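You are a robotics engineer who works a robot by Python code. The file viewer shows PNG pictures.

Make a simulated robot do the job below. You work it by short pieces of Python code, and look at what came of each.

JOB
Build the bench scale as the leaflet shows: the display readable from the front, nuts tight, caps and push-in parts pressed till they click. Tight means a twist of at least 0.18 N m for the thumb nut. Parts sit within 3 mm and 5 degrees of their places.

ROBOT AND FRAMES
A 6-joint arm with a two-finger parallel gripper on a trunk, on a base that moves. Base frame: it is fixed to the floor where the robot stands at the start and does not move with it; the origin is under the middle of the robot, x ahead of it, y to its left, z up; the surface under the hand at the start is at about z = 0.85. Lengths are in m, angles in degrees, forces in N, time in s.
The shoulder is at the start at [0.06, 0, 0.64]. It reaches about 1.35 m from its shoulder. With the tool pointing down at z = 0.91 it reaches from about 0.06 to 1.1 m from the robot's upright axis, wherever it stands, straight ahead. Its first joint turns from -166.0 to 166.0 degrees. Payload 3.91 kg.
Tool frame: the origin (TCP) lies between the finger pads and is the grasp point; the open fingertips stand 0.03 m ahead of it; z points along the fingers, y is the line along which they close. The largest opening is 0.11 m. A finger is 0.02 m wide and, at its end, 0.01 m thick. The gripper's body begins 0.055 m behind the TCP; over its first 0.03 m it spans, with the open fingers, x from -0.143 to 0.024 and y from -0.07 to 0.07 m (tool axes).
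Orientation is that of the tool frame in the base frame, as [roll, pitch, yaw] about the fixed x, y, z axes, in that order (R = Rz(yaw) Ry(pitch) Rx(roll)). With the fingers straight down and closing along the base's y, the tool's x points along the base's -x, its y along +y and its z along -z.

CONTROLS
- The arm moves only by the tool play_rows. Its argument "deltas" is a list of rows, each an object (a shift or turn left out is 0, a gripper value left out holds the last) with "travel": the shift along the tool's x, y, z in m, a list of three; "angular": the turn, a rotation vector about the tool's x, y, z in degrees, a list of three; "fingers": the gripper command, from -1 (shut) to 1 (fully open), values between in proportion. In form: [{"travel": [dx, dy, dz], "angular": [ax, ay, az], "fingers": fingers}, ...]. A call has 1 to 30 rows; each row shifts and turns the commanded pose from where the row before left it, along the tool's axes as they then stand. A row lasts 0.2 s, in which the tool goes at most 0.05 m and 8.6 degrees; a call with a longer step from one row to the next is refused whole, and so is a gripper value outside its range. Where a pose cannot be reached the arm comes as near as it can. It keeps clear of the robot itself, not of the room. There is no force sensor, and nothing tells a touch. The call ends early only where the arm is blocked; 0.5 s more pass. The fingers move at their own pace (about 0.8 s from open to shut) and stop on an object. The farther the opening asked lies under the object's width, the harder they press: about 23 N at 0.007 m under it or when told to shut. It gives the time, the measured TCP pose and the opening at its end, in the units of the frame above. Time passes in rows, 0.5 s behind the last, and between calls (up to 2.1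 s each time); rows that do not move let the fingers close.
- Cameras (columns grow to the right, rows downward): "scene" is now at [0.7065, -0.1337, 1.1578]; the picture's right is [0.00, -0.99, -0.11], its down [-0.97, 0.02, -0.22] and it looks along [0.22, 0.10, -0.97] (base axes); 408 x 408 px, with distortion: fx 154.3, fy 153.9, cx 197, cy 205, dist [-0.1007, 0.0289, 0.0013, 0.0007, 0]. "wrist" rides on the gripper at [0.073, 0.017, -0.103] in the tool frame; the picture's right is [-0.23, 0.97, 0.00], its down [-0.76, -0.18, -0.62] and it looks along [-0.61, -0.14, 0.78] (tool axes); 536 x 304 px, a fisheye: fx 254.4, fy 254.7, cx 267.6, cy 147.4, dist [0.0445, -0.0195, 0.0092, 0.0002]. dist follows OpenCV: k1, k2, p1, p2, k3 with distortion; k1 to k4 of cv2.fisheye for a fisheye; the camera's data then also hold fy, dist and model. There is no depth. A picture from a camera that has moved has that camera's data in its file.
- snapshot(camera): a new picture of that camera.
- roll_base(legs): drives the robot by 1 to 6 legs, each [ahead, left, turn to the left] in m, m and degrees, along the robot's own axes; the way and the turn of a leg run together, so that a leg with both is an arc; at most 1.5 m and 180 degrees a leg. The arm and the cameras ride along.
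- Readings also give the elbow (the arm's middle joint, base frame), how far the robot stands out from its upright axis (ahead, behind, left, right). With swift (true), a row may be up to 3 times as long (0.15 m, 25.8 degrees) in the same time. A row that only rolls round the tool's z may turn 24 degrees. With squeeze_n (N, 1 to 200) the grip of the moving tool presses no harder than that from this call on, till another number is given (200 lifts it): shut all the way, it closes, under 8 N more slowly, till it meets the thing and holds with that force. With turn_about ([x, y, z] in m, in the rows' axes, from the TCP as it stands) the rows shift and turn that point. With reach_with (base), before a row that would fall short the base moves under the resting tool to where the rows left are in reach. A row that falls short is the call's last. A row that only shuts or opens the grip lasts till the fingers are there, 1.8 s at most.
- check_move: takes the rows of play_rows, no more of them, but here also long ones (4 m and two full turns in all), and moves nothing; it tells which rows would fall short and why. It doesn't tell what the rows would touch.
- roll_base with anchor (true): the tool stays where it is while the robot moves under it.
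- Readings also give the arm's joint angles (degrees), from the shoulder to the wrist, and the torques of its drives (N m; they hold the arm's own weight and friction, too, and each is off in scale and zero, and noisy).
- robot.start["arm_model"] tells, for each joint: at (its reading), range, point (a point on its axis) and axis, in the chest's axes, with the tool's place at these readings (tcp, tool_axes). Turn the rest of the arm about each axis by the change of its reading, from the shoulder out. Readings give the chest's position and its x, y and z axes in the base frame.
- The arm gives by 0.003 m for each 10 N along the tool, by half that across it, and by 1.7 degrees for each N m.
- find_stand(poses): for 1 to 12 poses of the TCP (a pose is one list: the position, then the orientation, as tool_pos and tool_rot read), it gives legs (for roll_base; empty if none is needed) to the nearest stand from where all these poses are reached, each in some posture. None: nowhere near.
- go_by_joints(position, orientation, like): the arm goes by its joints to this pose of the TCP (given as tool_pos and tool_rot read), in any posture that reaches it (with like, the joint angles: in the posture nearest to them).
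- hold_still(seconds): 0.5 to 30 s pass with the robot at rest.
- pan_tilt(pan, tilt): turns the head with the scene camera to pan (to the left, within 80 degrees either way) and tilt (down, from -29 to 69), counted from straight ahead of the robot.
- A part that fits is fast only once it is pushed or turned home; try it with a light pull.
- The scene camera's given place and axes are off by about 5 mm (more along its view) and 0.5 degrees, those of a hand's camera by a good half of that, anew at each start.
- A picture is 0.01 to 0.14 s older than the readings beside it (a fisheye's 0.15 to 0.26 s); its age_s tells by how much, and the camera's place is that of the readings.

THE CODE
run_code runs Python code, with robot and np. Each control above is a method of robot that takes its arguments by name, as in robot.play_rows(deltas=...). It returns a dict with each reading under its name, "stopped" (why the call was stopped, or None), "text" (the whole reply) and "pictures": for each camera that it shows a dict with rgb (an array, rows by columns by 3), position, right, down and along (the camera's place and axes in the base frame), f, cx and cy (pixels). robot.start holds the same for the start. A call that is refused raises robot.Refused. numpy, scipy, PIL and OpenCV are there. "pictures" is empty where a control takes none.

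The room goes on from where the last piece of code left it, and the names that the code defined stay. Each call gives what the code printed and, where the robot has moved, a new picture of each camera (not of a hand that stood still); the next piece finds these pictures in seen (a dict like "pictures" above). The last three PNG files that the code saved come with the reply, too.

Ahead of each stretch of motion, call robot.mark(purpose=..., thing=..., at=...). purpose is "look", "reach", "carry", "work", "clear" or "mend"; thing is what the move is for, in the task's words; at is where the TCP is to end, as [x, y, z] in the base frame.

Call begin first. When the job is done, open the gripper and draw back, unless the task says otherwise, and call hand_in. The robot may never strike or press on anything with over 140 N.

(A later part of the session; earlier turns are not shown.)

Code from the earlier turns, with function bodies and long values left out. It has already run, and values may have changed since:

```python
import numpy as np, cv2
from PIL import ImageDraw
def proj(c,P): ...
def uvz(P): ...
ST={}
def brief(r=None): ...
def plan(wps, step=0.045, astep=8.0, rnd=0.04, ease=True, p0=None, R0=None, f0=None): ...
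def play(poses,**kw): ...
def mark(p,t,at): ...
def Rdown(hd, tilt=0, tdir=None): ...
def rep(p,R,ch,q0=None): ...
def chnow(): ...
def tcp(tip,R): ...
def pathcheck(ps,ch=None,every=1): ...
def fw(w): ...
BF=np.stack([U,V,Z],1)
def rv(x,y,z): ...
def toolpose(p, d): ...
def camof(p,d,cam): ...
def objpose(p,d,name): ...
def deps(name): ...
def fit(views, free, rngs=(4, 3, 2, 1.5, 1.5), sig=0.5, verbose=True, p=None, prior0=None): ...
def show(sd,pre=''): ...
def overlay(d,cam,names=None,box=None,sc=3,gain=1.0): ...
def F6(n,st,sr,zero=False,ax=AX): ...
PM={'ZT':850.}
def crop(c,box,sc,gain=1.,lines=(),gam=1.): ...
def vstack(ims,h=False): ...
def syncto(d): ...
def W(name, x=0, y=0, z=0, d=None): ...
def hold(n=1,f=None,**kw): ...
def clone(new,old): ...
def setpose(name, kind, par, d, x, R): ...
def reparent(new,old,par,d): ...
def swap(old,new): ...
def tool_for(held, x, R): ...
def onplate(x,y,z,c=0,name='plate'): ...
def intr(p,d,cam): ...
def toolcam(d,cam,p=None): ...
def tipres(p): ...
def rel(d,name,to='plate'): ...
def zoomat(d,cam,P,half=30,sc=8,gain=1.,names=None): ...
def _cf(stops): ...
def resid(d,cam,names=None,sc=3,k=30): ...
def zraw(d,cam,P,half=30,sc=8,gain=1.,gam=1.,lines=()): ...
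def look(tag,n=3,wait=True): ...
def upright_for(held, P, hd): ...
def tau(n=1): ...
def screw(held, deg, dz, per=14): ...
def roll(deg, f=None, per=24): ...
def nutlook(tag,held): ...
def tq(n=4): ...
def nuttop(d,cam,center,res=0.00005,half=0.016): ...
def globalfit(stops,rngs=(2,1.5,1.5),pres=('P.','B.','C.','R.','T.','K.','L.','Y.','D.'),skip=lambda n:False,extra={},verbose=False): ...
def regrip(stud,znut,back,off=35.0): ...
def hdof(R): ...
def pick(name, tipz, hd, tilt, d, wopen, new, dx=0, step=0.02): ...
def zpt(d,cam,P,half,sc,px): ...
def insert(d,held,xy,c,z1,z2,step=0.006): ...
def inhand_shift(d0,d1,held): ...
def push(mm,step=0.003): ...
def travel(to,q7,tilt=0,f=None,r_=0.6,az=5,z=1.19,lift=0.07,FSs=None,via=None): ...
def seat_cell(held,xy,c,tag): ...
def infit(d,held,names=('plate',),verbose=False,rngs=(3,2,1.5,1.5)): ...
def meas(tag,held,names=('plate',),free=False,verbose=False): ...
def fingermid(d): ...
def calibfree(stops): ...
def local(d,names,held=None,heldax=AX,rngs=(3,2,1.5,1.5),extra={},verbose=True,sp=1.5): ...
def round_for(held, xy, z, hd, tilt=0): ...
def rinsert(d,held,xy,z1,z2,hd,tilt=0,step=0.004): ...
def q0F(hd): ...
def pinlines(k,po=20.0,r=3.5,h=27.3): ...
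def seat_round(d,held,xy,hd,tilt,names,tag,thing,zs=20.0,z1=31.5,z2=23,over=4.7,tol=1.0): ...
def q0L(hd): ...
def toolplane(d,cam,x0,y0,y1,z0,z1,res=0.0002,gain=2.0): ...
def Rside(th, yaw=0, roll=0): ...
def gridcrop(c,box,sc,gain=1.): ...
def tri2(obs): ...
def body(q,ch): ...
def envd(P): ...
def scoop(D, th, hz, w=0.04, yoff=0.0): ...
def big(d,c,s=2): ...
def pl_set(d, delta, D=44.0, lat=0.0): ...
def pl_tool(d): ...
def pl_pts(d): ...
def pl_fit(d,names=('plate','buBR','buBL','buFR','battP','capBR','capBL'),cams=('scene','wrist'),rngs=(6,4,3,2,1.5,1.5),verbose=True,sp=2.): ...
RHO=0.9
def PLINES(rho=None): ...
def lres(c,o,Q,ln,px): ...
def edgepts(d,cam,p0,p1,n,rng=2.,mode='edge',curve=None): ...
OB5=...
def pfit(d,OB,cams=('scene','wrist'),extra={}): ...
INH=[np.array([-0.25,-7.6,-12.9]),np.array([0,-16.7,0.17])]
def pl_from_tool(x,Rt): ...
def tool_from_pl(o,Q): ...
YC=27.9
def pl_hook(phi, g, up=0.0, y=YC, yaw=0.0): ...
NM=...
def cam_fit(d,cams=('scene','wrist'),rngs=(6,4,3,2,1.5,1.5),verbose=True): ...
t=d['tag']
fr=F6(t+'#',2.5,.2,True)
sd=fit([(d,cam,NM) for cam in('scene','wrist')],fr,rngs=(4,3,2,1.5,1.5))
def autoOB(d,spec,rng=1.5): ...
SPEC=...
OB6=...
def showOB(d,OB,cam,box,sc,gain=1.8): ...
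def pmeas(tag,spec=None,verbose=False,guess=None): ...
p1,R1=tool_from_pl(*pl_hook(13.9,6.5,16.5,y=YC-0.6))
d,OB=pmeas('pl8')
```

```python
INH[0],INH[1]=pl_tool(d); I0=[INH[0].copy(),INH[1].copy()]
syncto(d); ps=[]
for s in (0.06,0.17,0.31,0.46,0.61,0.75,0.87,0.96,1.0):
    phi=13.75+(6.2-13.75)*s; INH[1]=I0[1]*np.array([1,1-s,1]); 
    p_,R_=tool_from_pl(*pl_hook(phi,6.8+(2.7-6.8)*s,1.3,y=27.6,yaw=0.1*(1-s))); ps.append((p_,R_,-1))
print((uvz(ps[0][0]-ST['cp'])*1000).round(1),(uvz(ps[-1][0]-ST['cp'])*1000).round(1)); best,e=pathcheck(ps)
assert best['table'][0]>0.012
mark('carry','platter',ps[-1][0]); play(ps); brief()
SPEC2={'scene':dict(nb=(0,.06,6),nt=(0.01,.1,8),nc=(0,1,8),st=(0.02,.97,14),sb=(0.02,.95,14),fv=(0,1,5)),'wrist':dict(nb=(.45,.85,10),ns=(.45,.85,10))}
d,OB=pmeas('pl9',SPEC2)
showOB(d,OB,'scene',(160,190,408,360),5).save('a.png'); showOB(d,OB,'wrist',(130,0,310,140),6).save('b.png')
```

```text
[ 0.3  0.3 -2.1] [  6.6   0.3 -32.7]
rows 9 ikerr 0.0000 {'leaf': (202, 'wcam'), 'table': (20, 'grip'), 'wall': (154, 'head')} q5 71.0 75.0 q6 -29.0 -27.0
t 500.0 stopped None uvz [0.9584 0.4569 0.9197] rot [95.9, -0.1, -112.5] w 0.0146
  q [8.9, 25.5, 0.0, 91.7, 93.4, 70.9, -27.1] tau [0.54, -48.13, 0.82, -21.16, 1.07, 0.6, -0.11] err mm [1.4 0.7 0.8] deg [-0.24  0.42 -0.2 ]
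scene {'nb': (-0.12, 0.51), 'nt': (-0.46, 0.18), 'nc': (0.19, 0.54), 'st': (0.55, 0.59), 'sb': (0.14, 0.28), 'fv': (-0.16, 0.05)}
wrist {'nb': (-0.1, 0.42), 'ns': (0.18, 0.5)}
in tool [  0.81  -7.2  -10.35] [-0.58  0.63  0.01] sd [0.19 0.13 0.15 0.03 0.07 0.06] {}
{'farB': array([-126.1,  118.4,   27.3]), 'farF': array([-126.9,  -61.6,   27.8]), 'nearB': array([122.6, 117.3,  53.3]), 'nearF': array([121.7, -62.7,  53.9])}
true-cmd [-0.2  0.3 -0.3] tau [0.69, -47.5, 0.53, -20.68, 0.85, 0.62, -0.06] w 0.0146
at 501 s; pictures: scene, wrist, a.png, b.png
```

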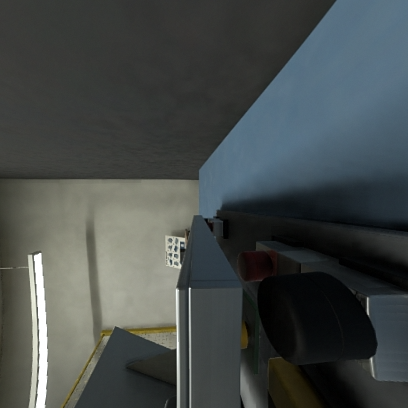

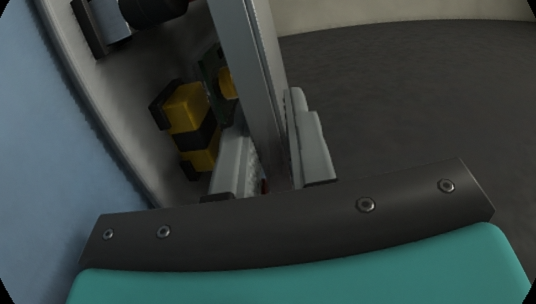

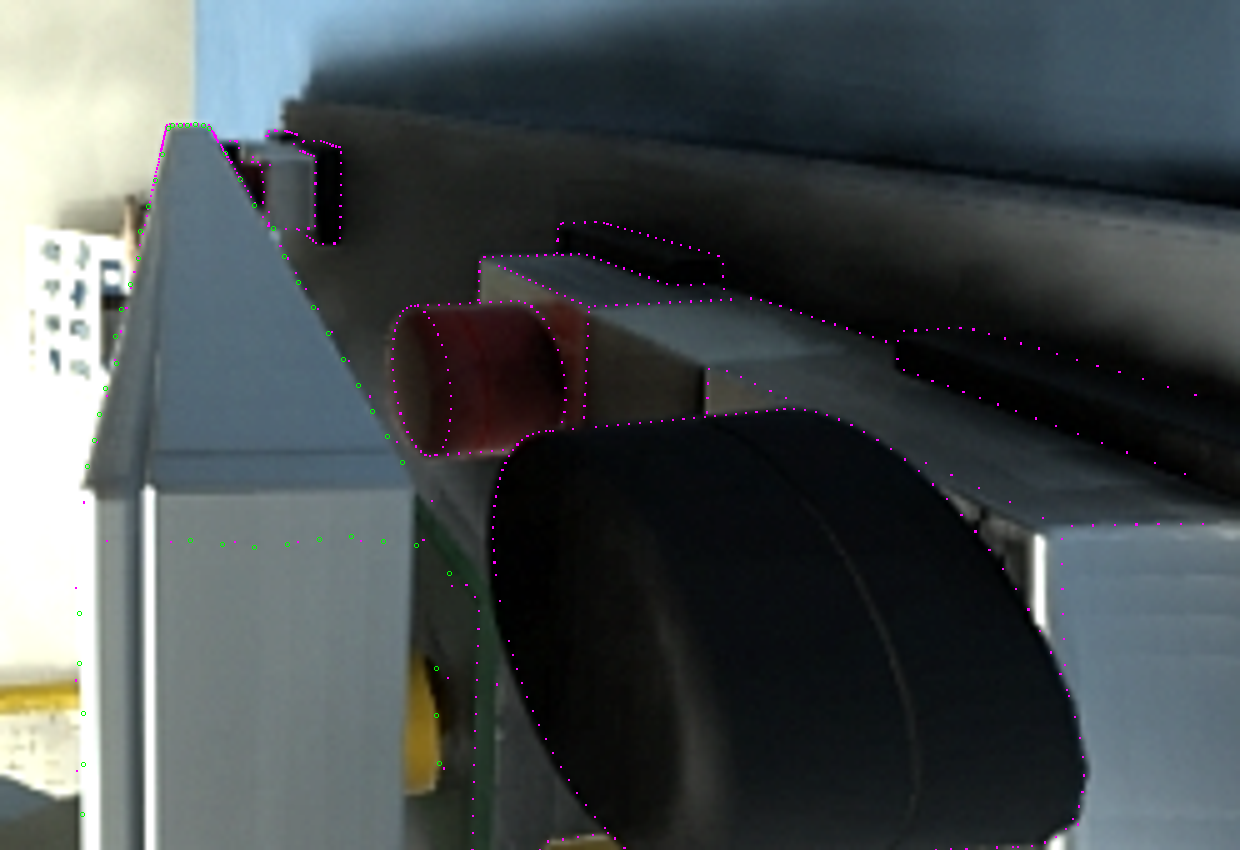

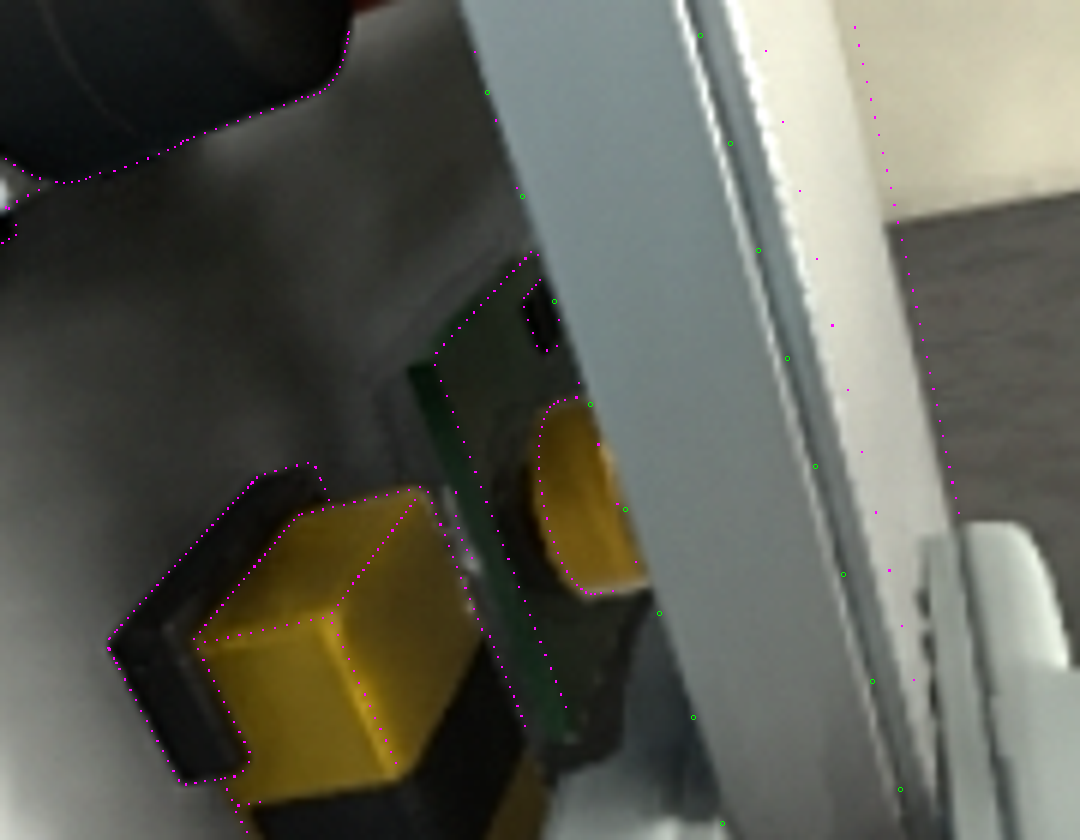

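```python
OB['scene']['nc']=edgepts(d,'scene',(194,287.1),(240,287.2),10,1.5)
OB['scene']['nb']=edgepts(d,'scene',(242.3,291),(240.2,355),8,2.)
OB['scene']['sb']=edgepts(d,'scene',(209,229),(240,283),10,2.)
pfit(d,OB)
SPEC2['wrist']['ft']=(.05,.62,10)
_PL=PLINES
def PLINES(rho=None):
    L=_PL(rho); r=RHO; L['ft']=((-125+r,88,-r),(-125+r,-88,-r),r,(0,0,1)); return L
for it in range(2): OB=autoOB(d,SPEC2,2.); pfit(d,OB)
print(pl_pts(d))
showOB(d,OB,'scene',(160,190,408,360),5).save('a.png'); showOB(d,OB,'wrist',(130,0,310,140),6).save('b.png')
```

```text
scene {'nb': (-0.35, 0.06), 'nt': (-0.04, 0.15), 'nc': (0.12, 0.22), 'st': (0.02, 0.38), 'sb': (0.26, 0.13), 'fv': (0.02, 0.05)}
wrist {'nb': (0.57, 0.33), 'ns': (0.54, 0.18)}
in tool [ 0.45 -7.38 -7.51] [-0.21  0.34  0.2 ] sd [0.16 0.12 0.17 0.04 0.07 0.06] {}
scene {'nb': (-0.14, 0.08), 'nt': (-0.29, 0.15), 'nc': (0.12, 0.23), 'st': (0.59, 0.56), 'sb': (-0.09, 0.45), 'fv': (0.07, 0.0)}
wrist {'nb': (0.34, 0.29), 'ns': (0.58, 0.31), 'ft': (-0.3, 0.23)}
in tool [ 0.45 -7.33 -7.62] [-0.21 -0.03  0.23] sd [0.15 0.12 0.1  0.03 0.04 0.06] {}
scene {'nb': (-0.15, 0.07), 'nt': (-0.29, 0.15), 'nc': (0.13, 0.23), 'st': (0.51, 0.41), 'sb': (-0.09, 0.44), 'fv': (0.08, 0.06)}
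wrist {'nb': (0.32, 0.29), 'ns': (0.58, 0.31), 'ft': (-0.27, 0.22)}
in tool [ 0.45 -7.33 -7.62] [-0.2  -0.06  0.24] sd [0.16 0.12 0.1  0.03 0.04 0.06] {}
{'farB': array([-128.9,  117.8,   24.4]), 'farF': array([-128.8,  -62.2,   23.8]), 'nearB': array([119.4, 117.7,  53.5]), 'nearF': array([119.5, -62.3,  52.9])}
at 501 s; pictures: a.png, b.png
```

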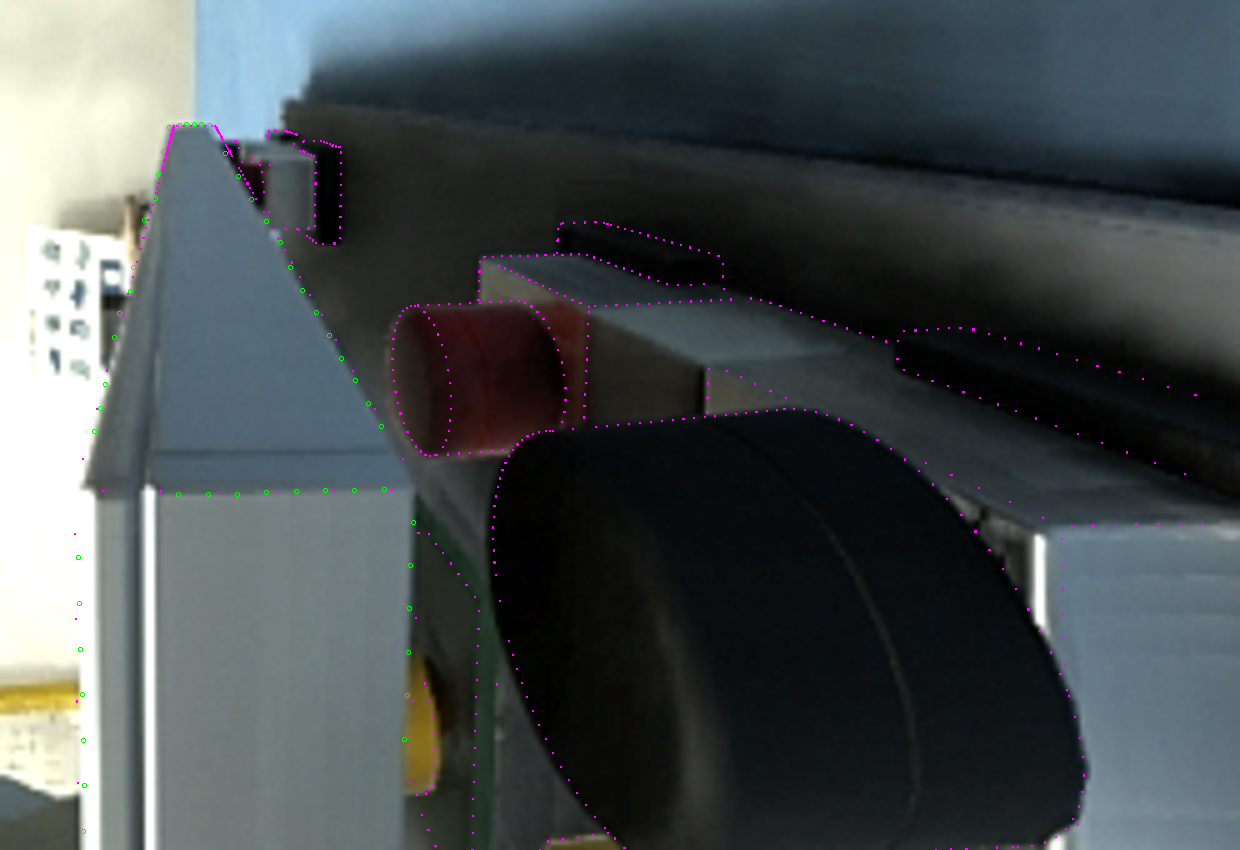

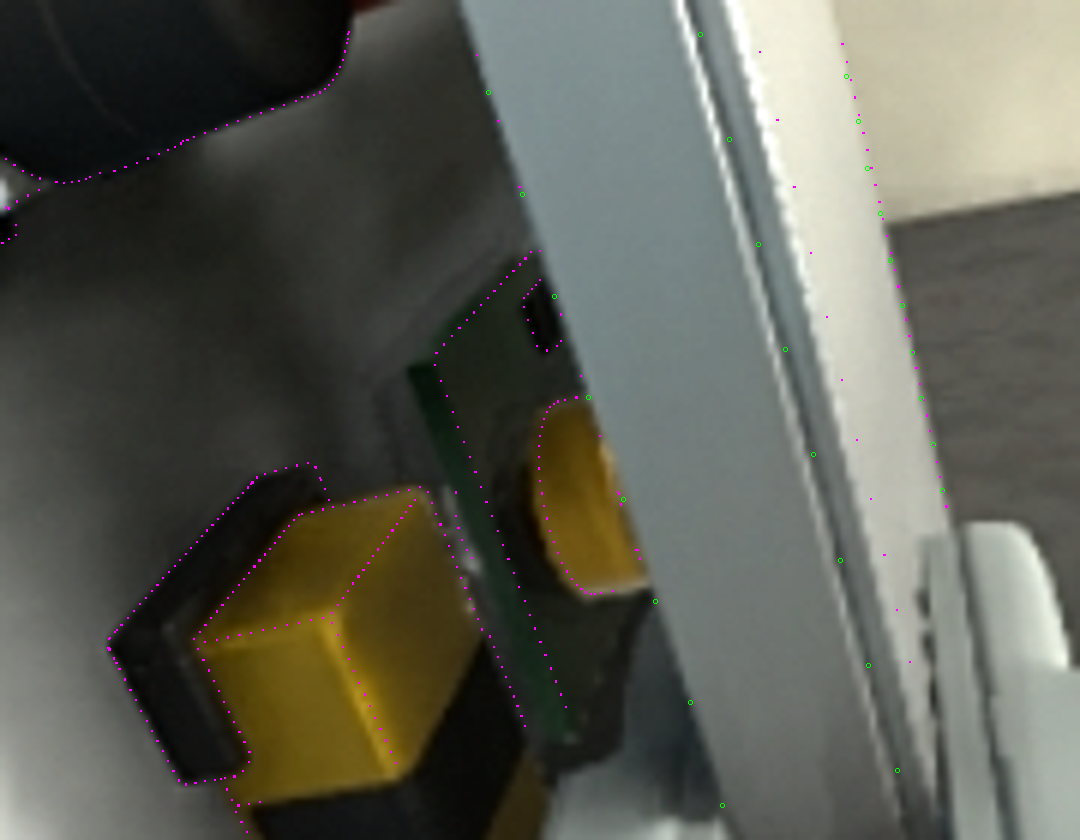

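```python
INH[0],INH[1]=pl_tool(d)
o,Q=objpose(PM,d,'platter'); dx=BF@Q[:,0]*0.0052
mark('carry','platter',ST['cp']+dx)
play(plan([(ST['cp']+dx,)],step=0.003))
d,OB=pmeas('pl10',SPEC2)
showOB(d,OB,'scene',(160,190,408,360),5).save('a.png')
```

```text
scene {'nb': (-0.1, 0.13), 'nt': (-0.24, 0.1), 'nc': (0.12, 0.24), 'st': (0.3, 0.32), 'sb': (-0.03, 0.31), 'fv': (0.06, 0.06)}
wrist {'nb': (0.25, 0.36), 'ns': (0.56, 0.35), 'ft': (-0.2, 0.22)}
in tool [ 0.2  -7.43 -7.6 ] [-0.33  0.03  0.14] sd [0.15 0.12 0.09 0.03 0.04 0.06] {}
{'farB': array([-125.1,  117.8,   26. ]), 'farF': array([-124.9,  -62.2,   26.6]), 'nearB': array([123.3, 118.3,  53.6]), 'nearF': array([123.6, -61.7,  54.2])}
true-cmd [-1.4  0.5 -0. ] tau [3.48, -48.57, 0.38, -20.64, 0.94, 0.59, -0.1] w 0.0146
at 502 s; pictures: scene, wrist, a.png
```

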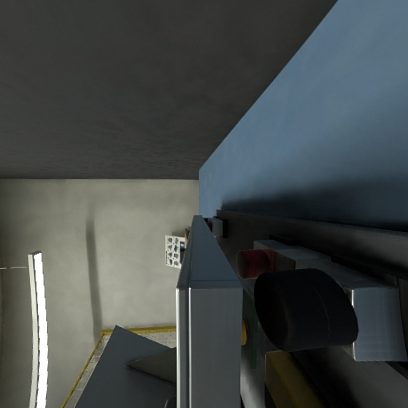

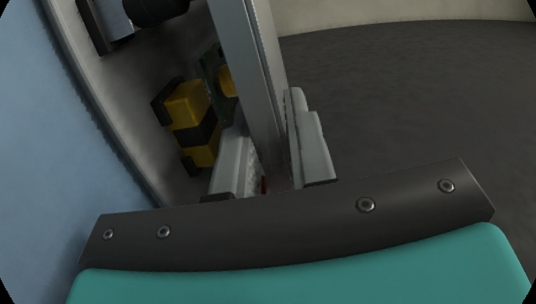

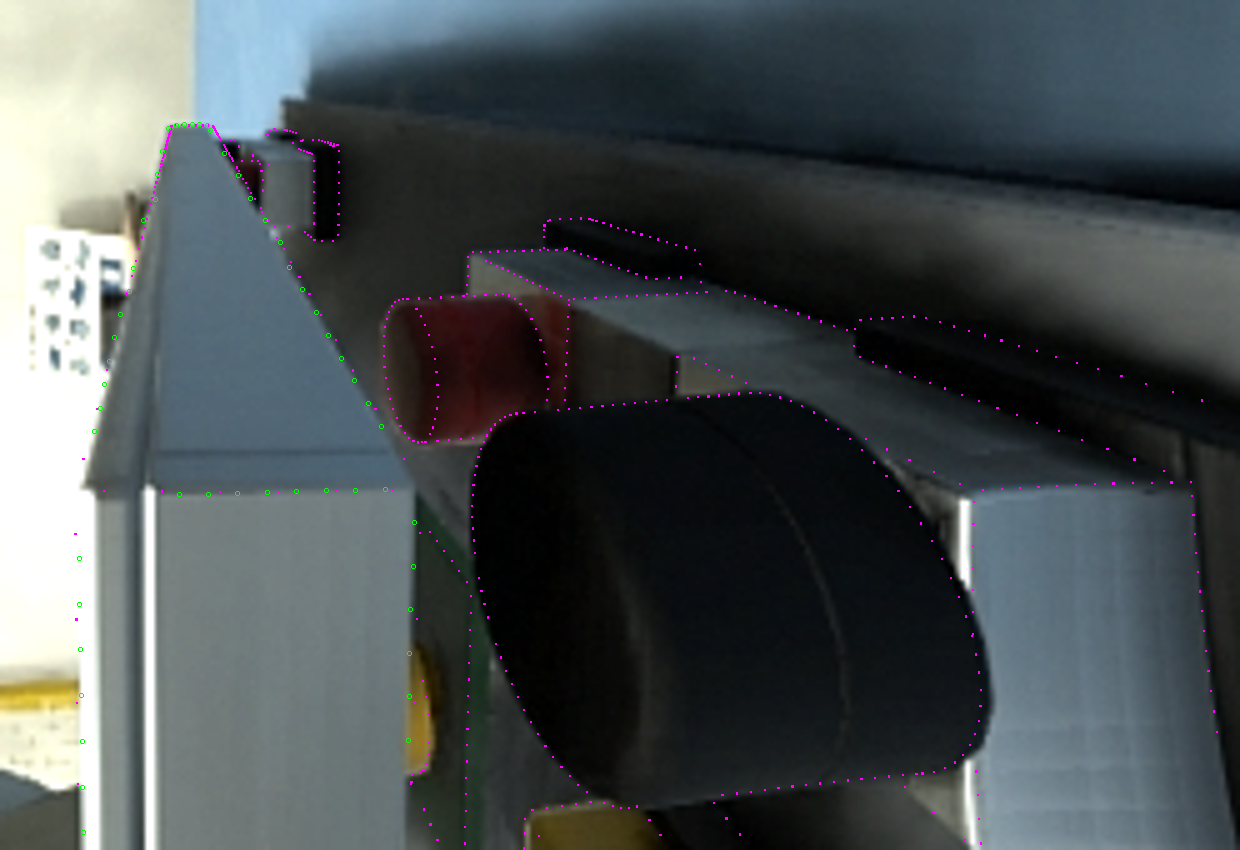

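```python
INH[0],INH[1]=pl_tool(d)
o,Q=objpose(PM,d,'platter'); op,Qp=objpose(PM,None,'plate'); dx=BF@(Q[:,0]*0.0012-Qp[:,1]*0.0002)
play([(ST['cp']+dx,ST['cR'],-1)])
d,OB=pmeas('pl11',SPEC2)
```

```text
scene {'nb': (-0.08, 0.2), 'nt': (-0.24, 0.11), 'nc': (0.09, 0.22), 'st': (0.28, 0.33), 'sb': (-0.06, 0.34), 'fv': (0.11, 0.05)}
wrist {'nb': (0.23, 0.3), 'ns': (0.64, 0.38), 'ft': (-0.19, 0.17)}
in tool [ 0.19 -7.44 -7.7 ] [-0.33  0.06  0.18] sd [0.15 0.12 0.09 0.03 0.04 0.06] {}
{'farB': array([-124.2,  117.7,   26. ]), 'farF': array([-123.7,  -62.3,   26.7]), 'nearB': array([124.3, 118.4,  53.4]), 'nearF': array([124.7, -61.6,  54.1])}
true-cmd [-1.6  0.8 -0.3] tau [3.17, -48.67, 0.75, -19.95, 0.81, 0.49, -0.15] w 0.0146
at 503 s; pictures: scene, wrist
```

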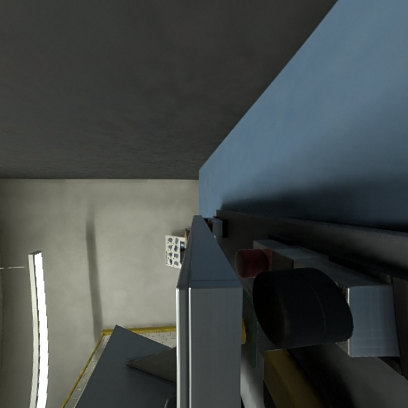

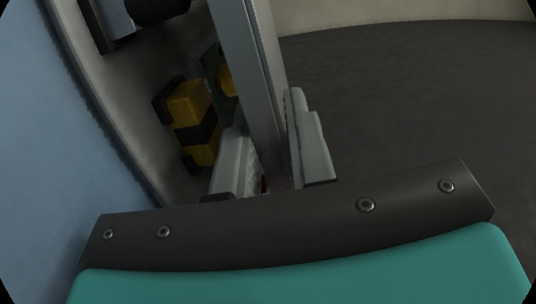

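```python
o0,Q0=objpose(PM,d,'platter'); Cc=o0+Q0@np.array([-0.1205,0,-0.003])
def pl_drop(dz):
    Q=Q0@rv(0,np.degrees(dz/243.),0); return Cc-Q@np.array([-0.1205,0,-0.003]),Q
p0=ST['cp'].copy(); R0=ST['cR'].copy(); a_=R0[:,2]; ly=BF@Qp[:,1]
ps=[(p0,R0,fw(0.021)),(p0-a_*0.004-ly*0.0001,R0,fw(0.025)),(p0-a_*0.011-ly*0.0003,R0,fw(0.029)),(p0-a_*0.018-ly*0.0004,R0,fw(0.033)),(p0-a_*0.022-ly*0.0005,R0,fw(0.037))]
mark('carry','platter',ps[-1][0]); play(ps); brief()
SPEC3={'scene':dict(nb=(0,.06,6),nc=(0,1,8),sb=(0.3,.95,10),fv=(0,1,5)),'wrist':dict(nb=(.45,.85,10),ns=(.45,.85,10),ft=(.05,.62,10))}
d,OB=pmeas('pl12',SPEC3,guess=pl_drop(11.3))
showOB(d,OB,'scene',(160,170,408,340),5).save('a.png'); showOB(d,OB,'wrist',(130,0,310,140),6).save('b.png')
```

```text
t 504.4 stopped None uvz [0.9847 0.4579 0.9224] rot [96.5, -0.1, -112.5] w 0.0371
  q [10.7, 24.5, 0.0, 92.7, 92.0, 72.3, -26.8] tau [1.4, -49.84, 0.3, -21.12, 1.58, 0.98, -0.02] err mm [-0.4  1.2  0.4] deg [-0.47 -0.13 -0.2 ]
scene {'nb': (0.05, 0.14), 'nc': (-0.17, 0.0), 'sb': (-0.04, 0.78), 'fv': (0.05, 0.05)}
wrist {'nb': (0.02, 0.23), 'ns': (0.0, 0.16), 'ft': (-0.01, 0.14)}
in tool [ -2.65 -16.93   9.69] [-0.01  2.58  0.5 ] sd [0.53 0.2  0.16 0.05 0.05 0.07] {}
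{'farB': array([-118.2,  118.3,   26.9]), 'farF': array([-116.9,  -61.7,   26.7]), 'nearB': array([131.1, 120.1,  45.1]), 'nearF': array([132.4, -59.9,  44.9])}
true-cmd [-0.1  0.2  0.1] tau [1.33, -48.23, 0.36, -21.54, 1.62, 0.84, -0.1] w 0.0371
at 505 s; pictures: scene, wrist, a.png, b.png
```

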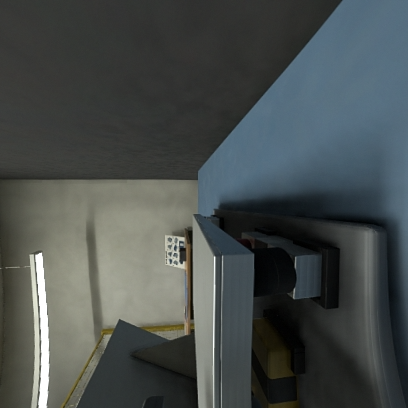

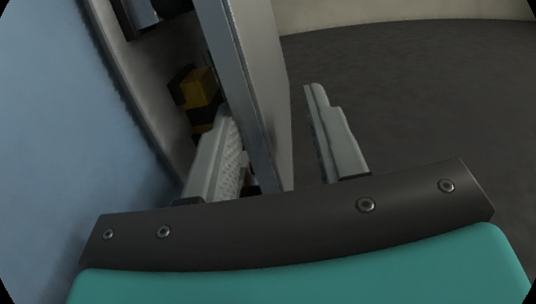

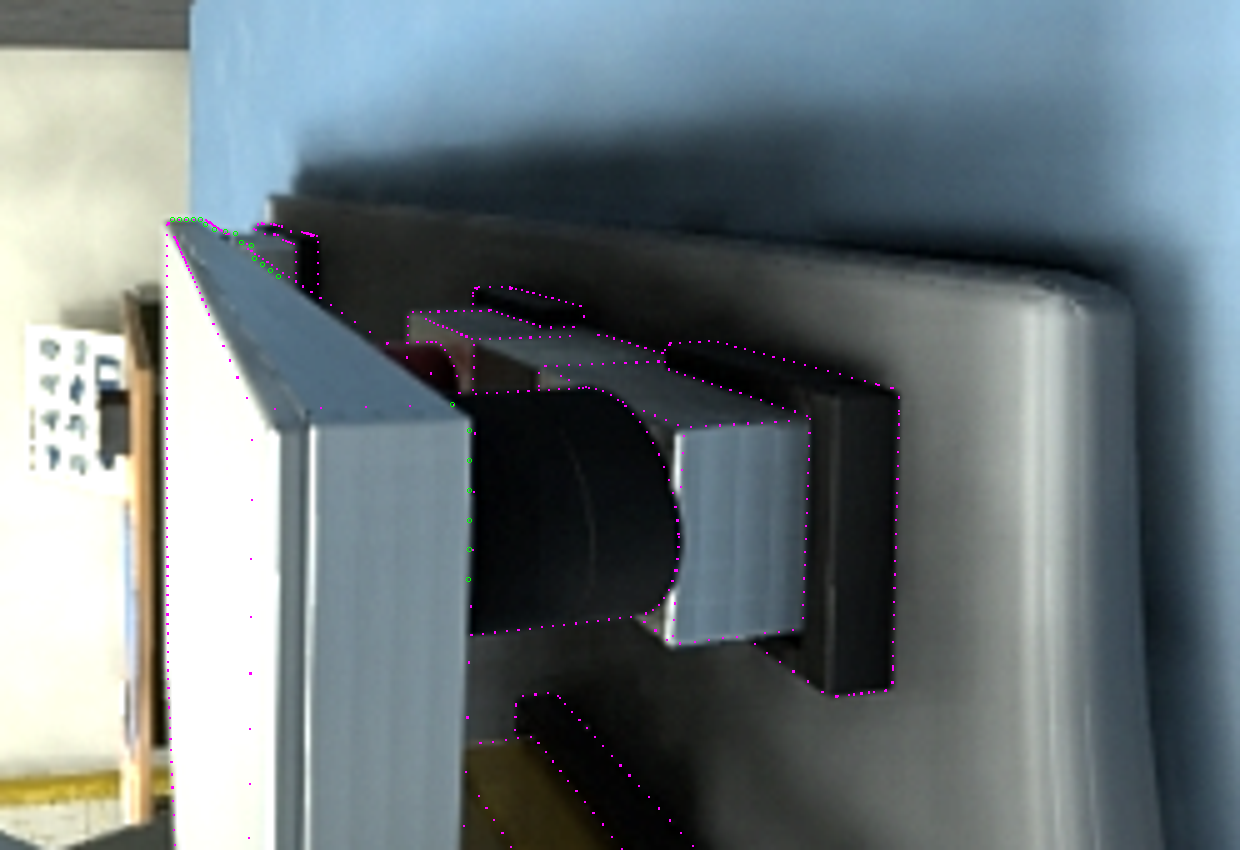

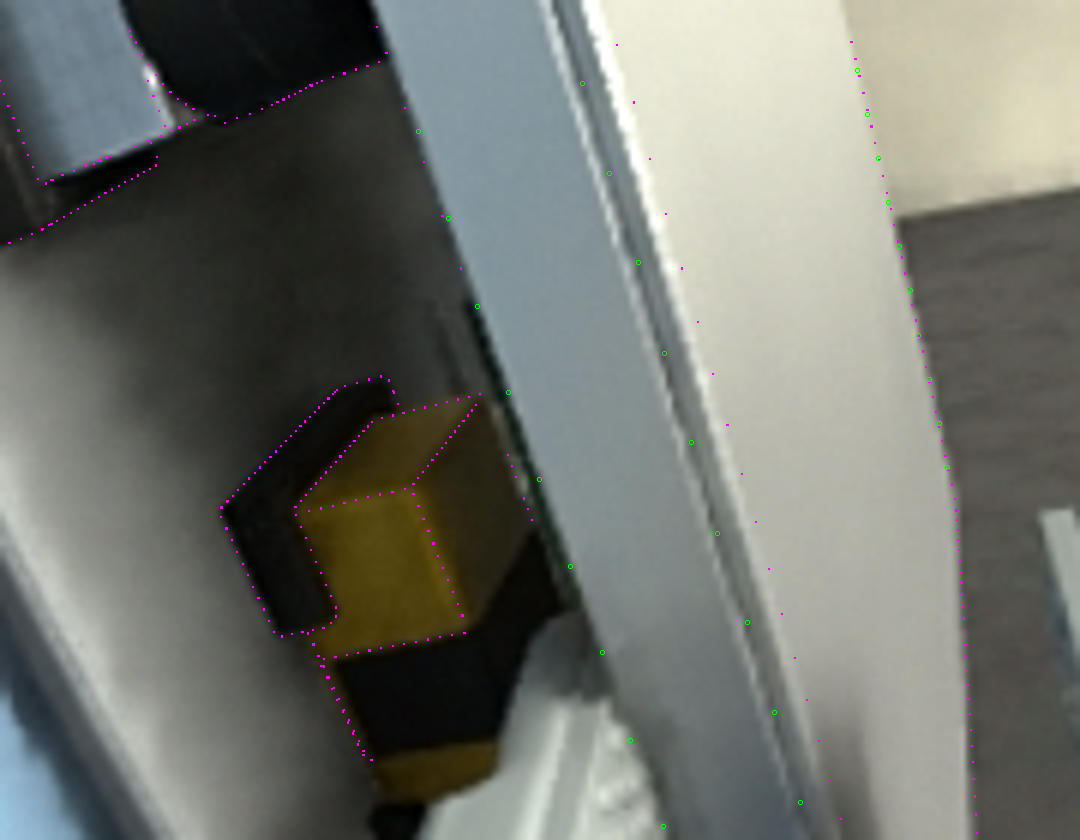

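```python
setpose('platter','platter','table',d,*pl_drop(11.3))
OB={'scene':dict(nc=edgepts(d,'scene',(225,254.4),(251,253.3),8,1.2),nb=edgepts(d,'scene',(253.6,258),(253.2,292),8,1.5),ns=edgepts(d,'scene',(220.3,258),(220,320),8,1.2,'dark'),
   sb=edgepts(d,'scene',(238,240),(251,251),6,1.5),fv=edgepts(d,'scene',(195,213.8),(200,213.8),4,1.2)),
   'wrist':dict(nb=OB['wrist']['nb'][:7],ft=OB['wrist']['ft'],ns=edgepts(d,'wrist',(222.3,2),(251,100),10,1.5,'dark'))}
pfit(d,OB); print(pl_pts(d))
showOB(d,OB,'scene',(160,170,408,340),5).save('a.png'); showOB(d,OB,'wrist',(130,0,310,140),6).save('b.png')
```

```text
scene {'nc': (0.06, 0.19), 'nb': (-0.1, 0.15), 'ns': (-0.03, 0.07), 'sb': (0.14, 0.06), 'fv': (-0.03, 0.11)}
wrist {'nb': (0.09, 0.25), 'ft': (0.01, 0.15), 'ns': (0.05, 0.08)}
in tool [ -1.15 -17.57  11.8 ] [-0.03  2.72  0.15] sd [0.29 0.16 0.11 0.03 0.04 0.07] {}
{'farB': array([-119.7,  118.3,   26.6]), 'farF': array([-119.5,  -61.7,   26.4]), 'nearB': array([129.7, 118.6,  44.2]), 'nearF': array([129.9, -61.4,  44. ])}
at 505 s; pictures: a.png, b.png
```

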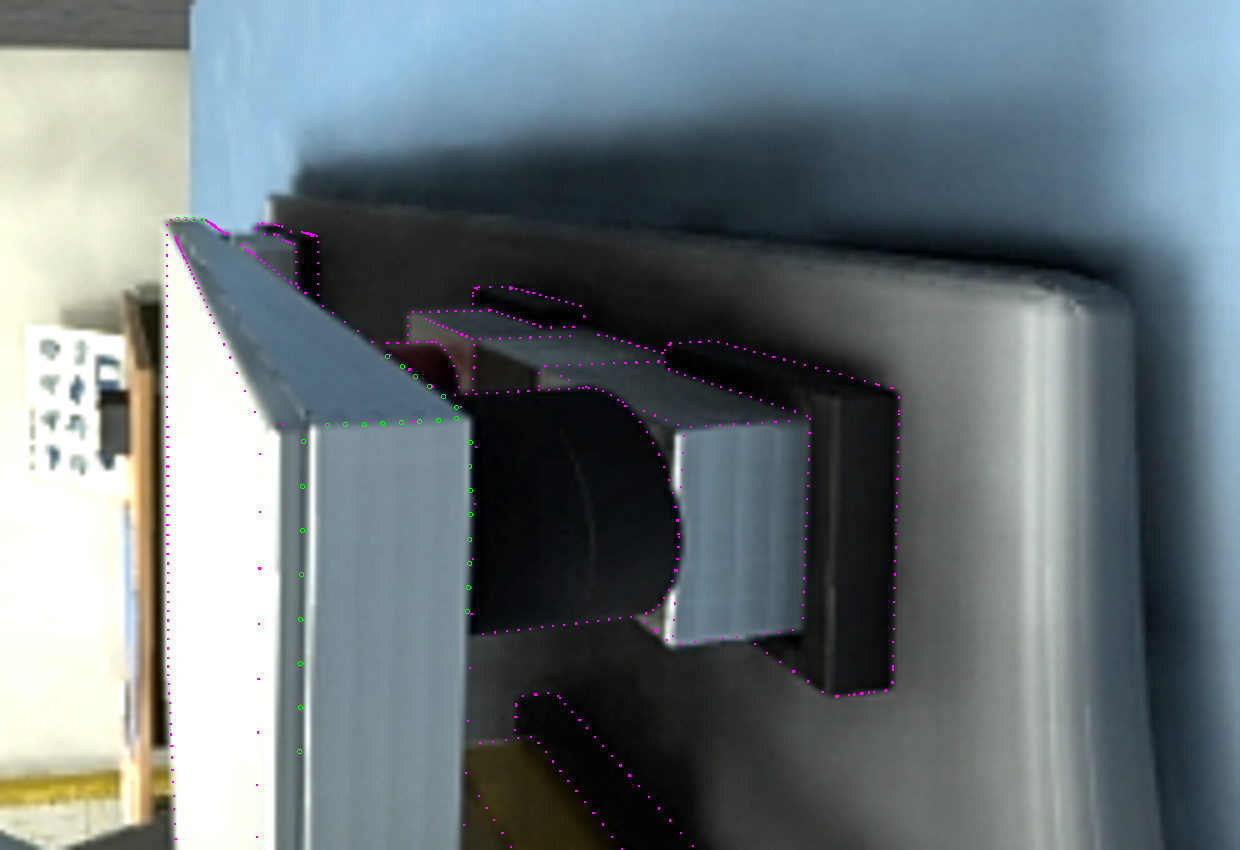

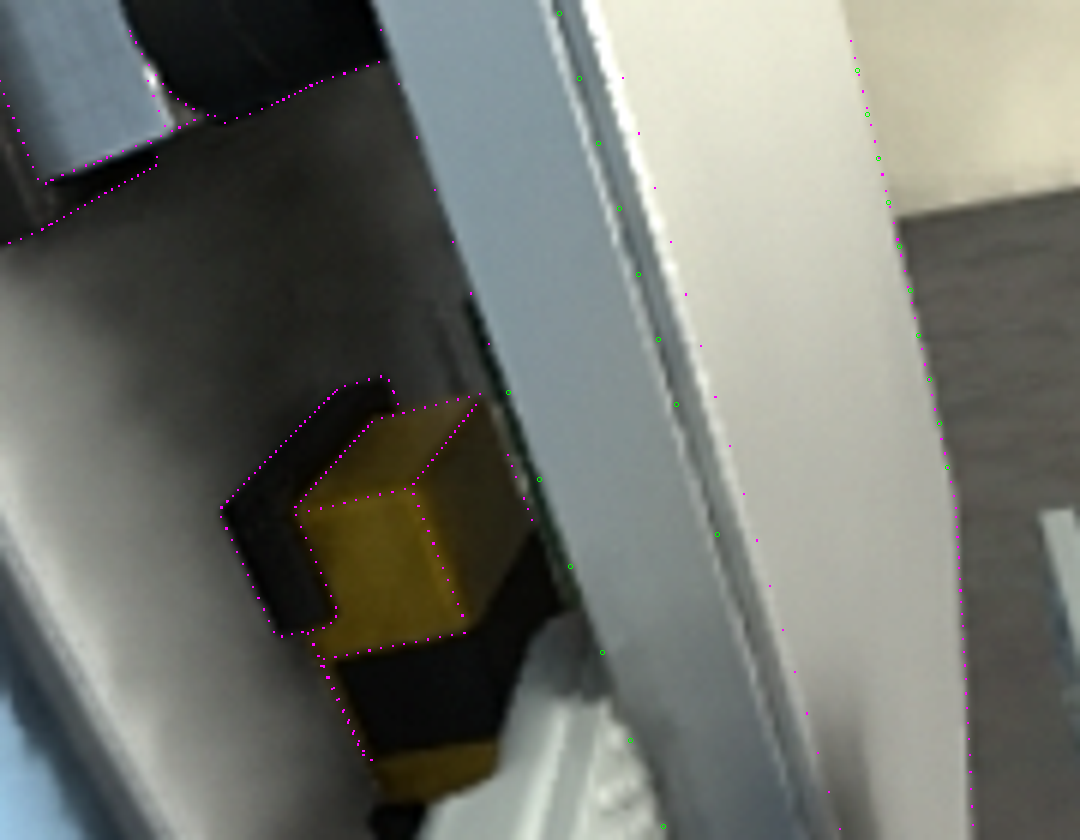

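```python
p0=ST['cp'].copy(); R0=ST['cR'].copy(); lx=BF@Qp[:,0]
ps=[(p0-lx*s/1000,R0,fw(w)) for s,w in((0.7,0.044),(1.4,0.051),(2.0,0.058),(2.4,0.064),(2.6,0.070),(2.6,0.076))]
mark('carry','platter',ps[-1][0]); play(ps); brief()
d=look('pl13')
op,Qp=objpose(PM,None,'plate'); setpose('platter','platter','table',d,op+Qp@np.array([0.001,0.0279,0.0415]),Qp)
cam_fit(d); print(pl_pts(d))
overlay(d,'scene',None,(160,170,408,400),4,1.5).save('a.png'); overlay(d,'wrist',None,(60,0,380,220),4,1.5).save('b.png')
```

```text
t 506.7 stopped None uvz [0.9823 0.4579 0.9237] rot [96.6, -0.2, -112.4] w 0.0759
  q [10.6, 24.6, 0.0, 92.6, 91.9, 72.2, -26.5] tau [0.73, -47.25, 0.4, -20.05, 1.35, 0.78, -0.19] err mm [-0.1  1.3  1.7] deg [-0.6  -0.19 -0.1 ]
pl13 s plate n148 0.14 | pl13 s buBR n10 0.52 | pl13 s battP n4 1.15 | pl13 s cellBR n50 0.29 | pl13 s cellBL n2 0.20 | pl13 w plate n106 0.14 | pl13 w buFR n10 0.06 | pl13 w battP n3 1.13 | pl13 w cellBR n15 0.24 | pl13 w cellFR n18 0.23
pl13#.x 1.31±0.19, pl13#.y -1.10±0.10, pl13#.z -1.25±0.16, pl13#.a 0.21±0.09, pl13#.b -0.19±0.10, pl13#.c 0.18±0.07, pl13#.p 0.23±0.06, pl13#.t -0.19±0.04
{'farB': array([-124. ,  117.9,   26.5]), 'farF': array([-124. ,  -62.1,   26.5]), 'nearB': array([126. , 117.9,  26.5]), 'nearF': array([126. , -62.1,  26.5])}
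at 507 s; pictures: scene, wrist, a.png, b.png
```

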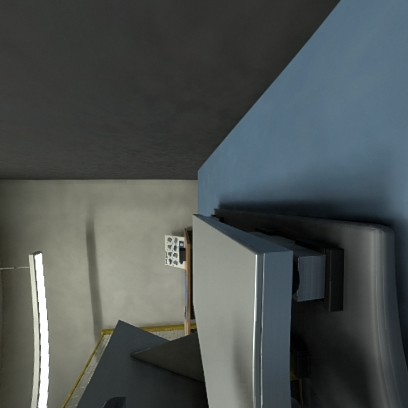

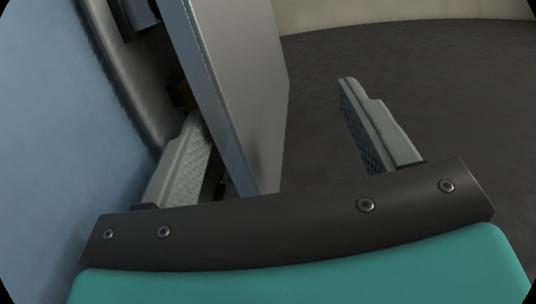

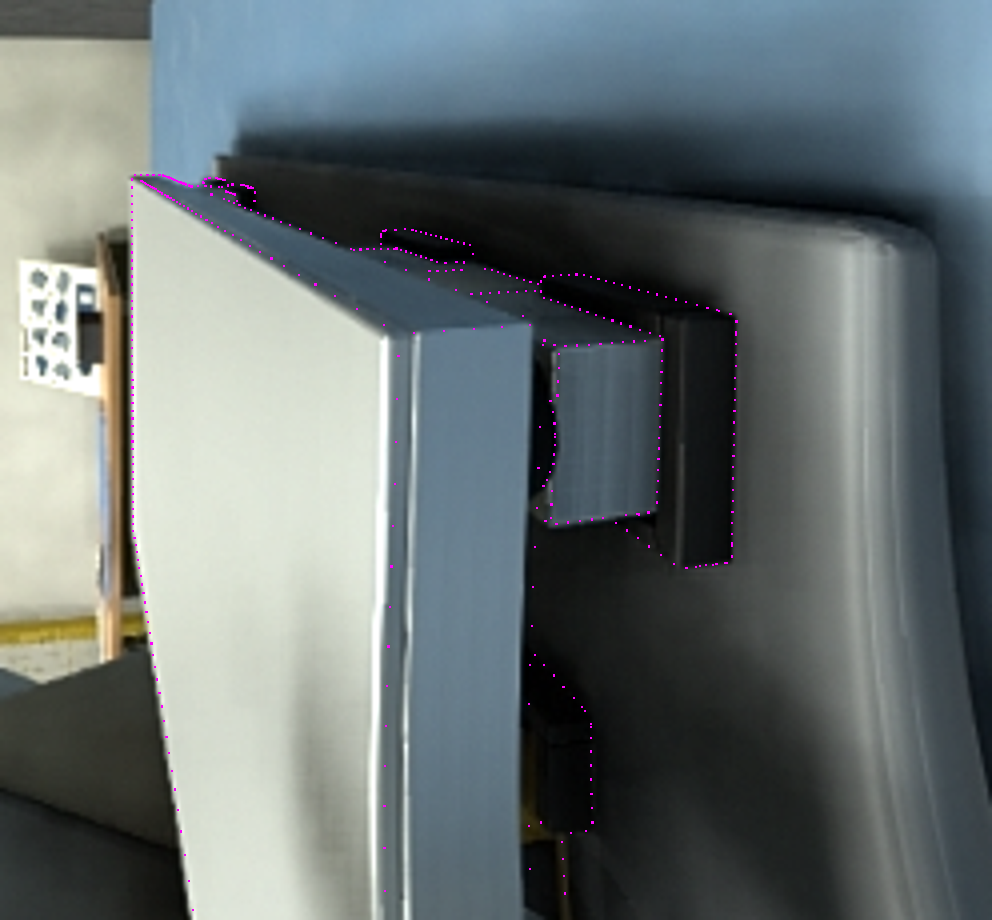

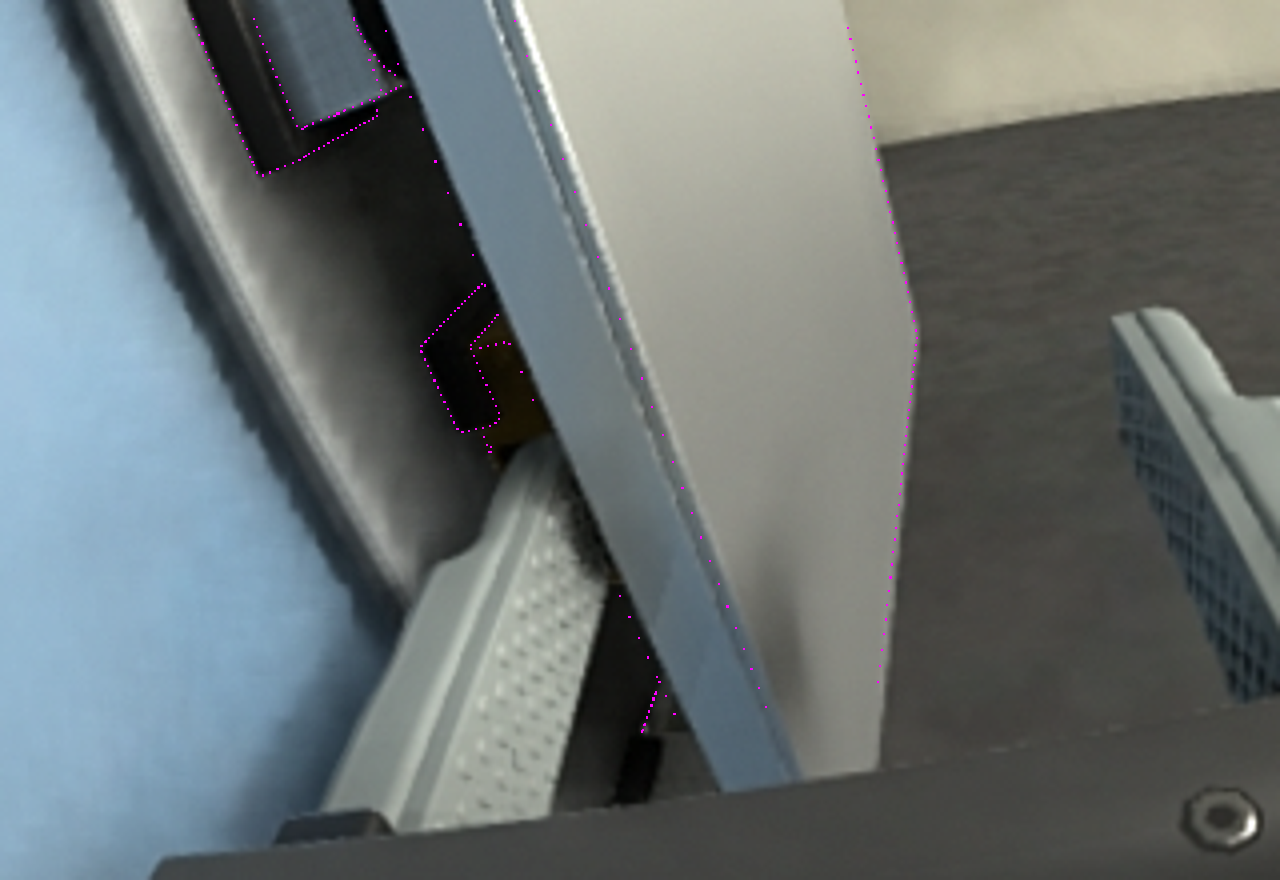

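```python
_PL2=PLINES
def PLINES(rho=None):
    L=_PL2(rho); r=RHO; L['fr']=((123,-90+r,-r),(-123,-90+r,-r),r,(0,0,1)); L['bk']=((123,90-r,-r),(-123,90-r,-r),r,(0,0,1)); return L
setpose('platter','platter','table',d,op+Qp@np.array([0.0005,0.0279,0.0419]),Qp)
SPEC4={'scene':dict(nb=(0,.2,10),nc=(0,1,8),sb=(0.02,.3,8),fv=(0,1,4),ft=(0.05,.95,10),fr=(.45,.95,10)),'wrist':dict(nb=(.45,.75,10),ft=(.05,.62,10),bk=(.35,.95,10))}
for rg in (2.5,1.5,1.5): OB=autoOB(d,SPEC4,rg); pfit(d,OB)
print(pl_pts(d))
x,Rt=toolpose(PM,d); print('pad',[(Qp.T@(x+Rt@np.array(y)-op)*1000).round(1) for y in((0,-.038,.03),(0,-.038,.01))])
showOB(d,OB,'scene',(160,170,408,400),4,1.5).save('a.png')
ch=chnow()
for hd,tilt in ((184,15),(184,20),(184,25),(170,20),(150,20)):
    R=Rdown(hd,tilt); print(hd,tilt,rep(tcp(W('plate',0,28,41),R),R,ch,q0F(hd)),'|',rep(tcp(W('plate',0,28,110),R),R,ch,q0F(hd)))
```

```text
scene {'nb': (0.05, 0.08), 'nc': (-0.04, 0.14), 'sb': (0.17, 0.71), 'fv': (-0.01, 0.05), 'ft': (0.21, 0.08), 'fr': (-0.05, 0.12)}
wrist {'nb': (-0.07, 0.22), 'ft': (-0.12, 0.2), 'bk': (-0.04, 0.19)}
in tool [ -1.38 -33.31  14.12] [0.02 6.55 0.11] sd [0.32 0.12 0.11 0.05 0.06 0.06] {}
scene {'nb': (0.05, 0.08), 'nc': (-0.04, 0.14), 'sb': (-0.05, 0.13), 'fv': (0.02, 0.09), 'ft': (0.2, 0.08), 'fr': (-0.03, 0.11)}
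wrist {'nb': (-0.06, 0.16), 'ft': (-0.11, 0.16), 'bk': (-0.05, 0.2)}
in tool [ -1.4  -33.28  14.04] [0.02 6.55 0.12] sd [0.32 0.12 0.11 0.05 0.06 0.06] {}
scene {'nb': (0.05, 0.09), 'nc': (-0.04, 0.14), 'sb': (-0.05, 0.13), 'fv': (0.03, 0.05), 'ft': (0.19, 0.09), 'fr': (-0.02, 0.11)}
wrist {'nb': (-0.05, 0.16), 'ft': (-0.11, 0.16), 'bk': (-0.05, 0.2)}
in tool [ -1.42 -33.25  13.99] [0.02 6.54 0.12] sd [0.32 0.12 0.11 0.05 0.06 0.06] {}
{'farB': array([-122.6,  117.8,   27.3]), 'farF': array([-122.1,  -62.2,   27.3]), 'nearB': array([127.4, 118.6,  28.4]), 'nearF': array([127.9, -61.4,  28.4])}
pad [array([109.3,  27.2,  21.8]), array([129.2,  27.2,  24.1])]
184 15 leaf 39 fore table 78 upper wall 244 wrist q2 33 q3 58 q6 -58 | leaf 56 fore table 72 upper wall 244 wrist q2 35 q3 49 q6 -56
184 20 leaf 50 fore table 83 upper wall 243 wrist q2 32 q3 61 q6 -60 | leaf 67 fore table 79 upper wall 243 wrist q2 33 q3 52 q6 -58
184 25 leaf 61 fore table 88 upper wall 242 wrist q2 31 q3 64 q6 -63 | leaf 77 fore table 85 upper wall 242 wrist q2 31 q3 56 q6 -60
170 20 leaf 43 fore table 94 upper wall 256 grip q2 30 q3 64 q6 -45 | leaf 64 fore table 91 upper wall 256 grip q2 31 q3 56 q6 -44
150 20 leaf 28 fore table 106 upper wall 234 head q2 29 q3 66 q6 -23 | leaf 55 fore table 104 upper wall 234 head q2 29 q3 59 q6 -22
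at 507 s; pictures: a.png
```

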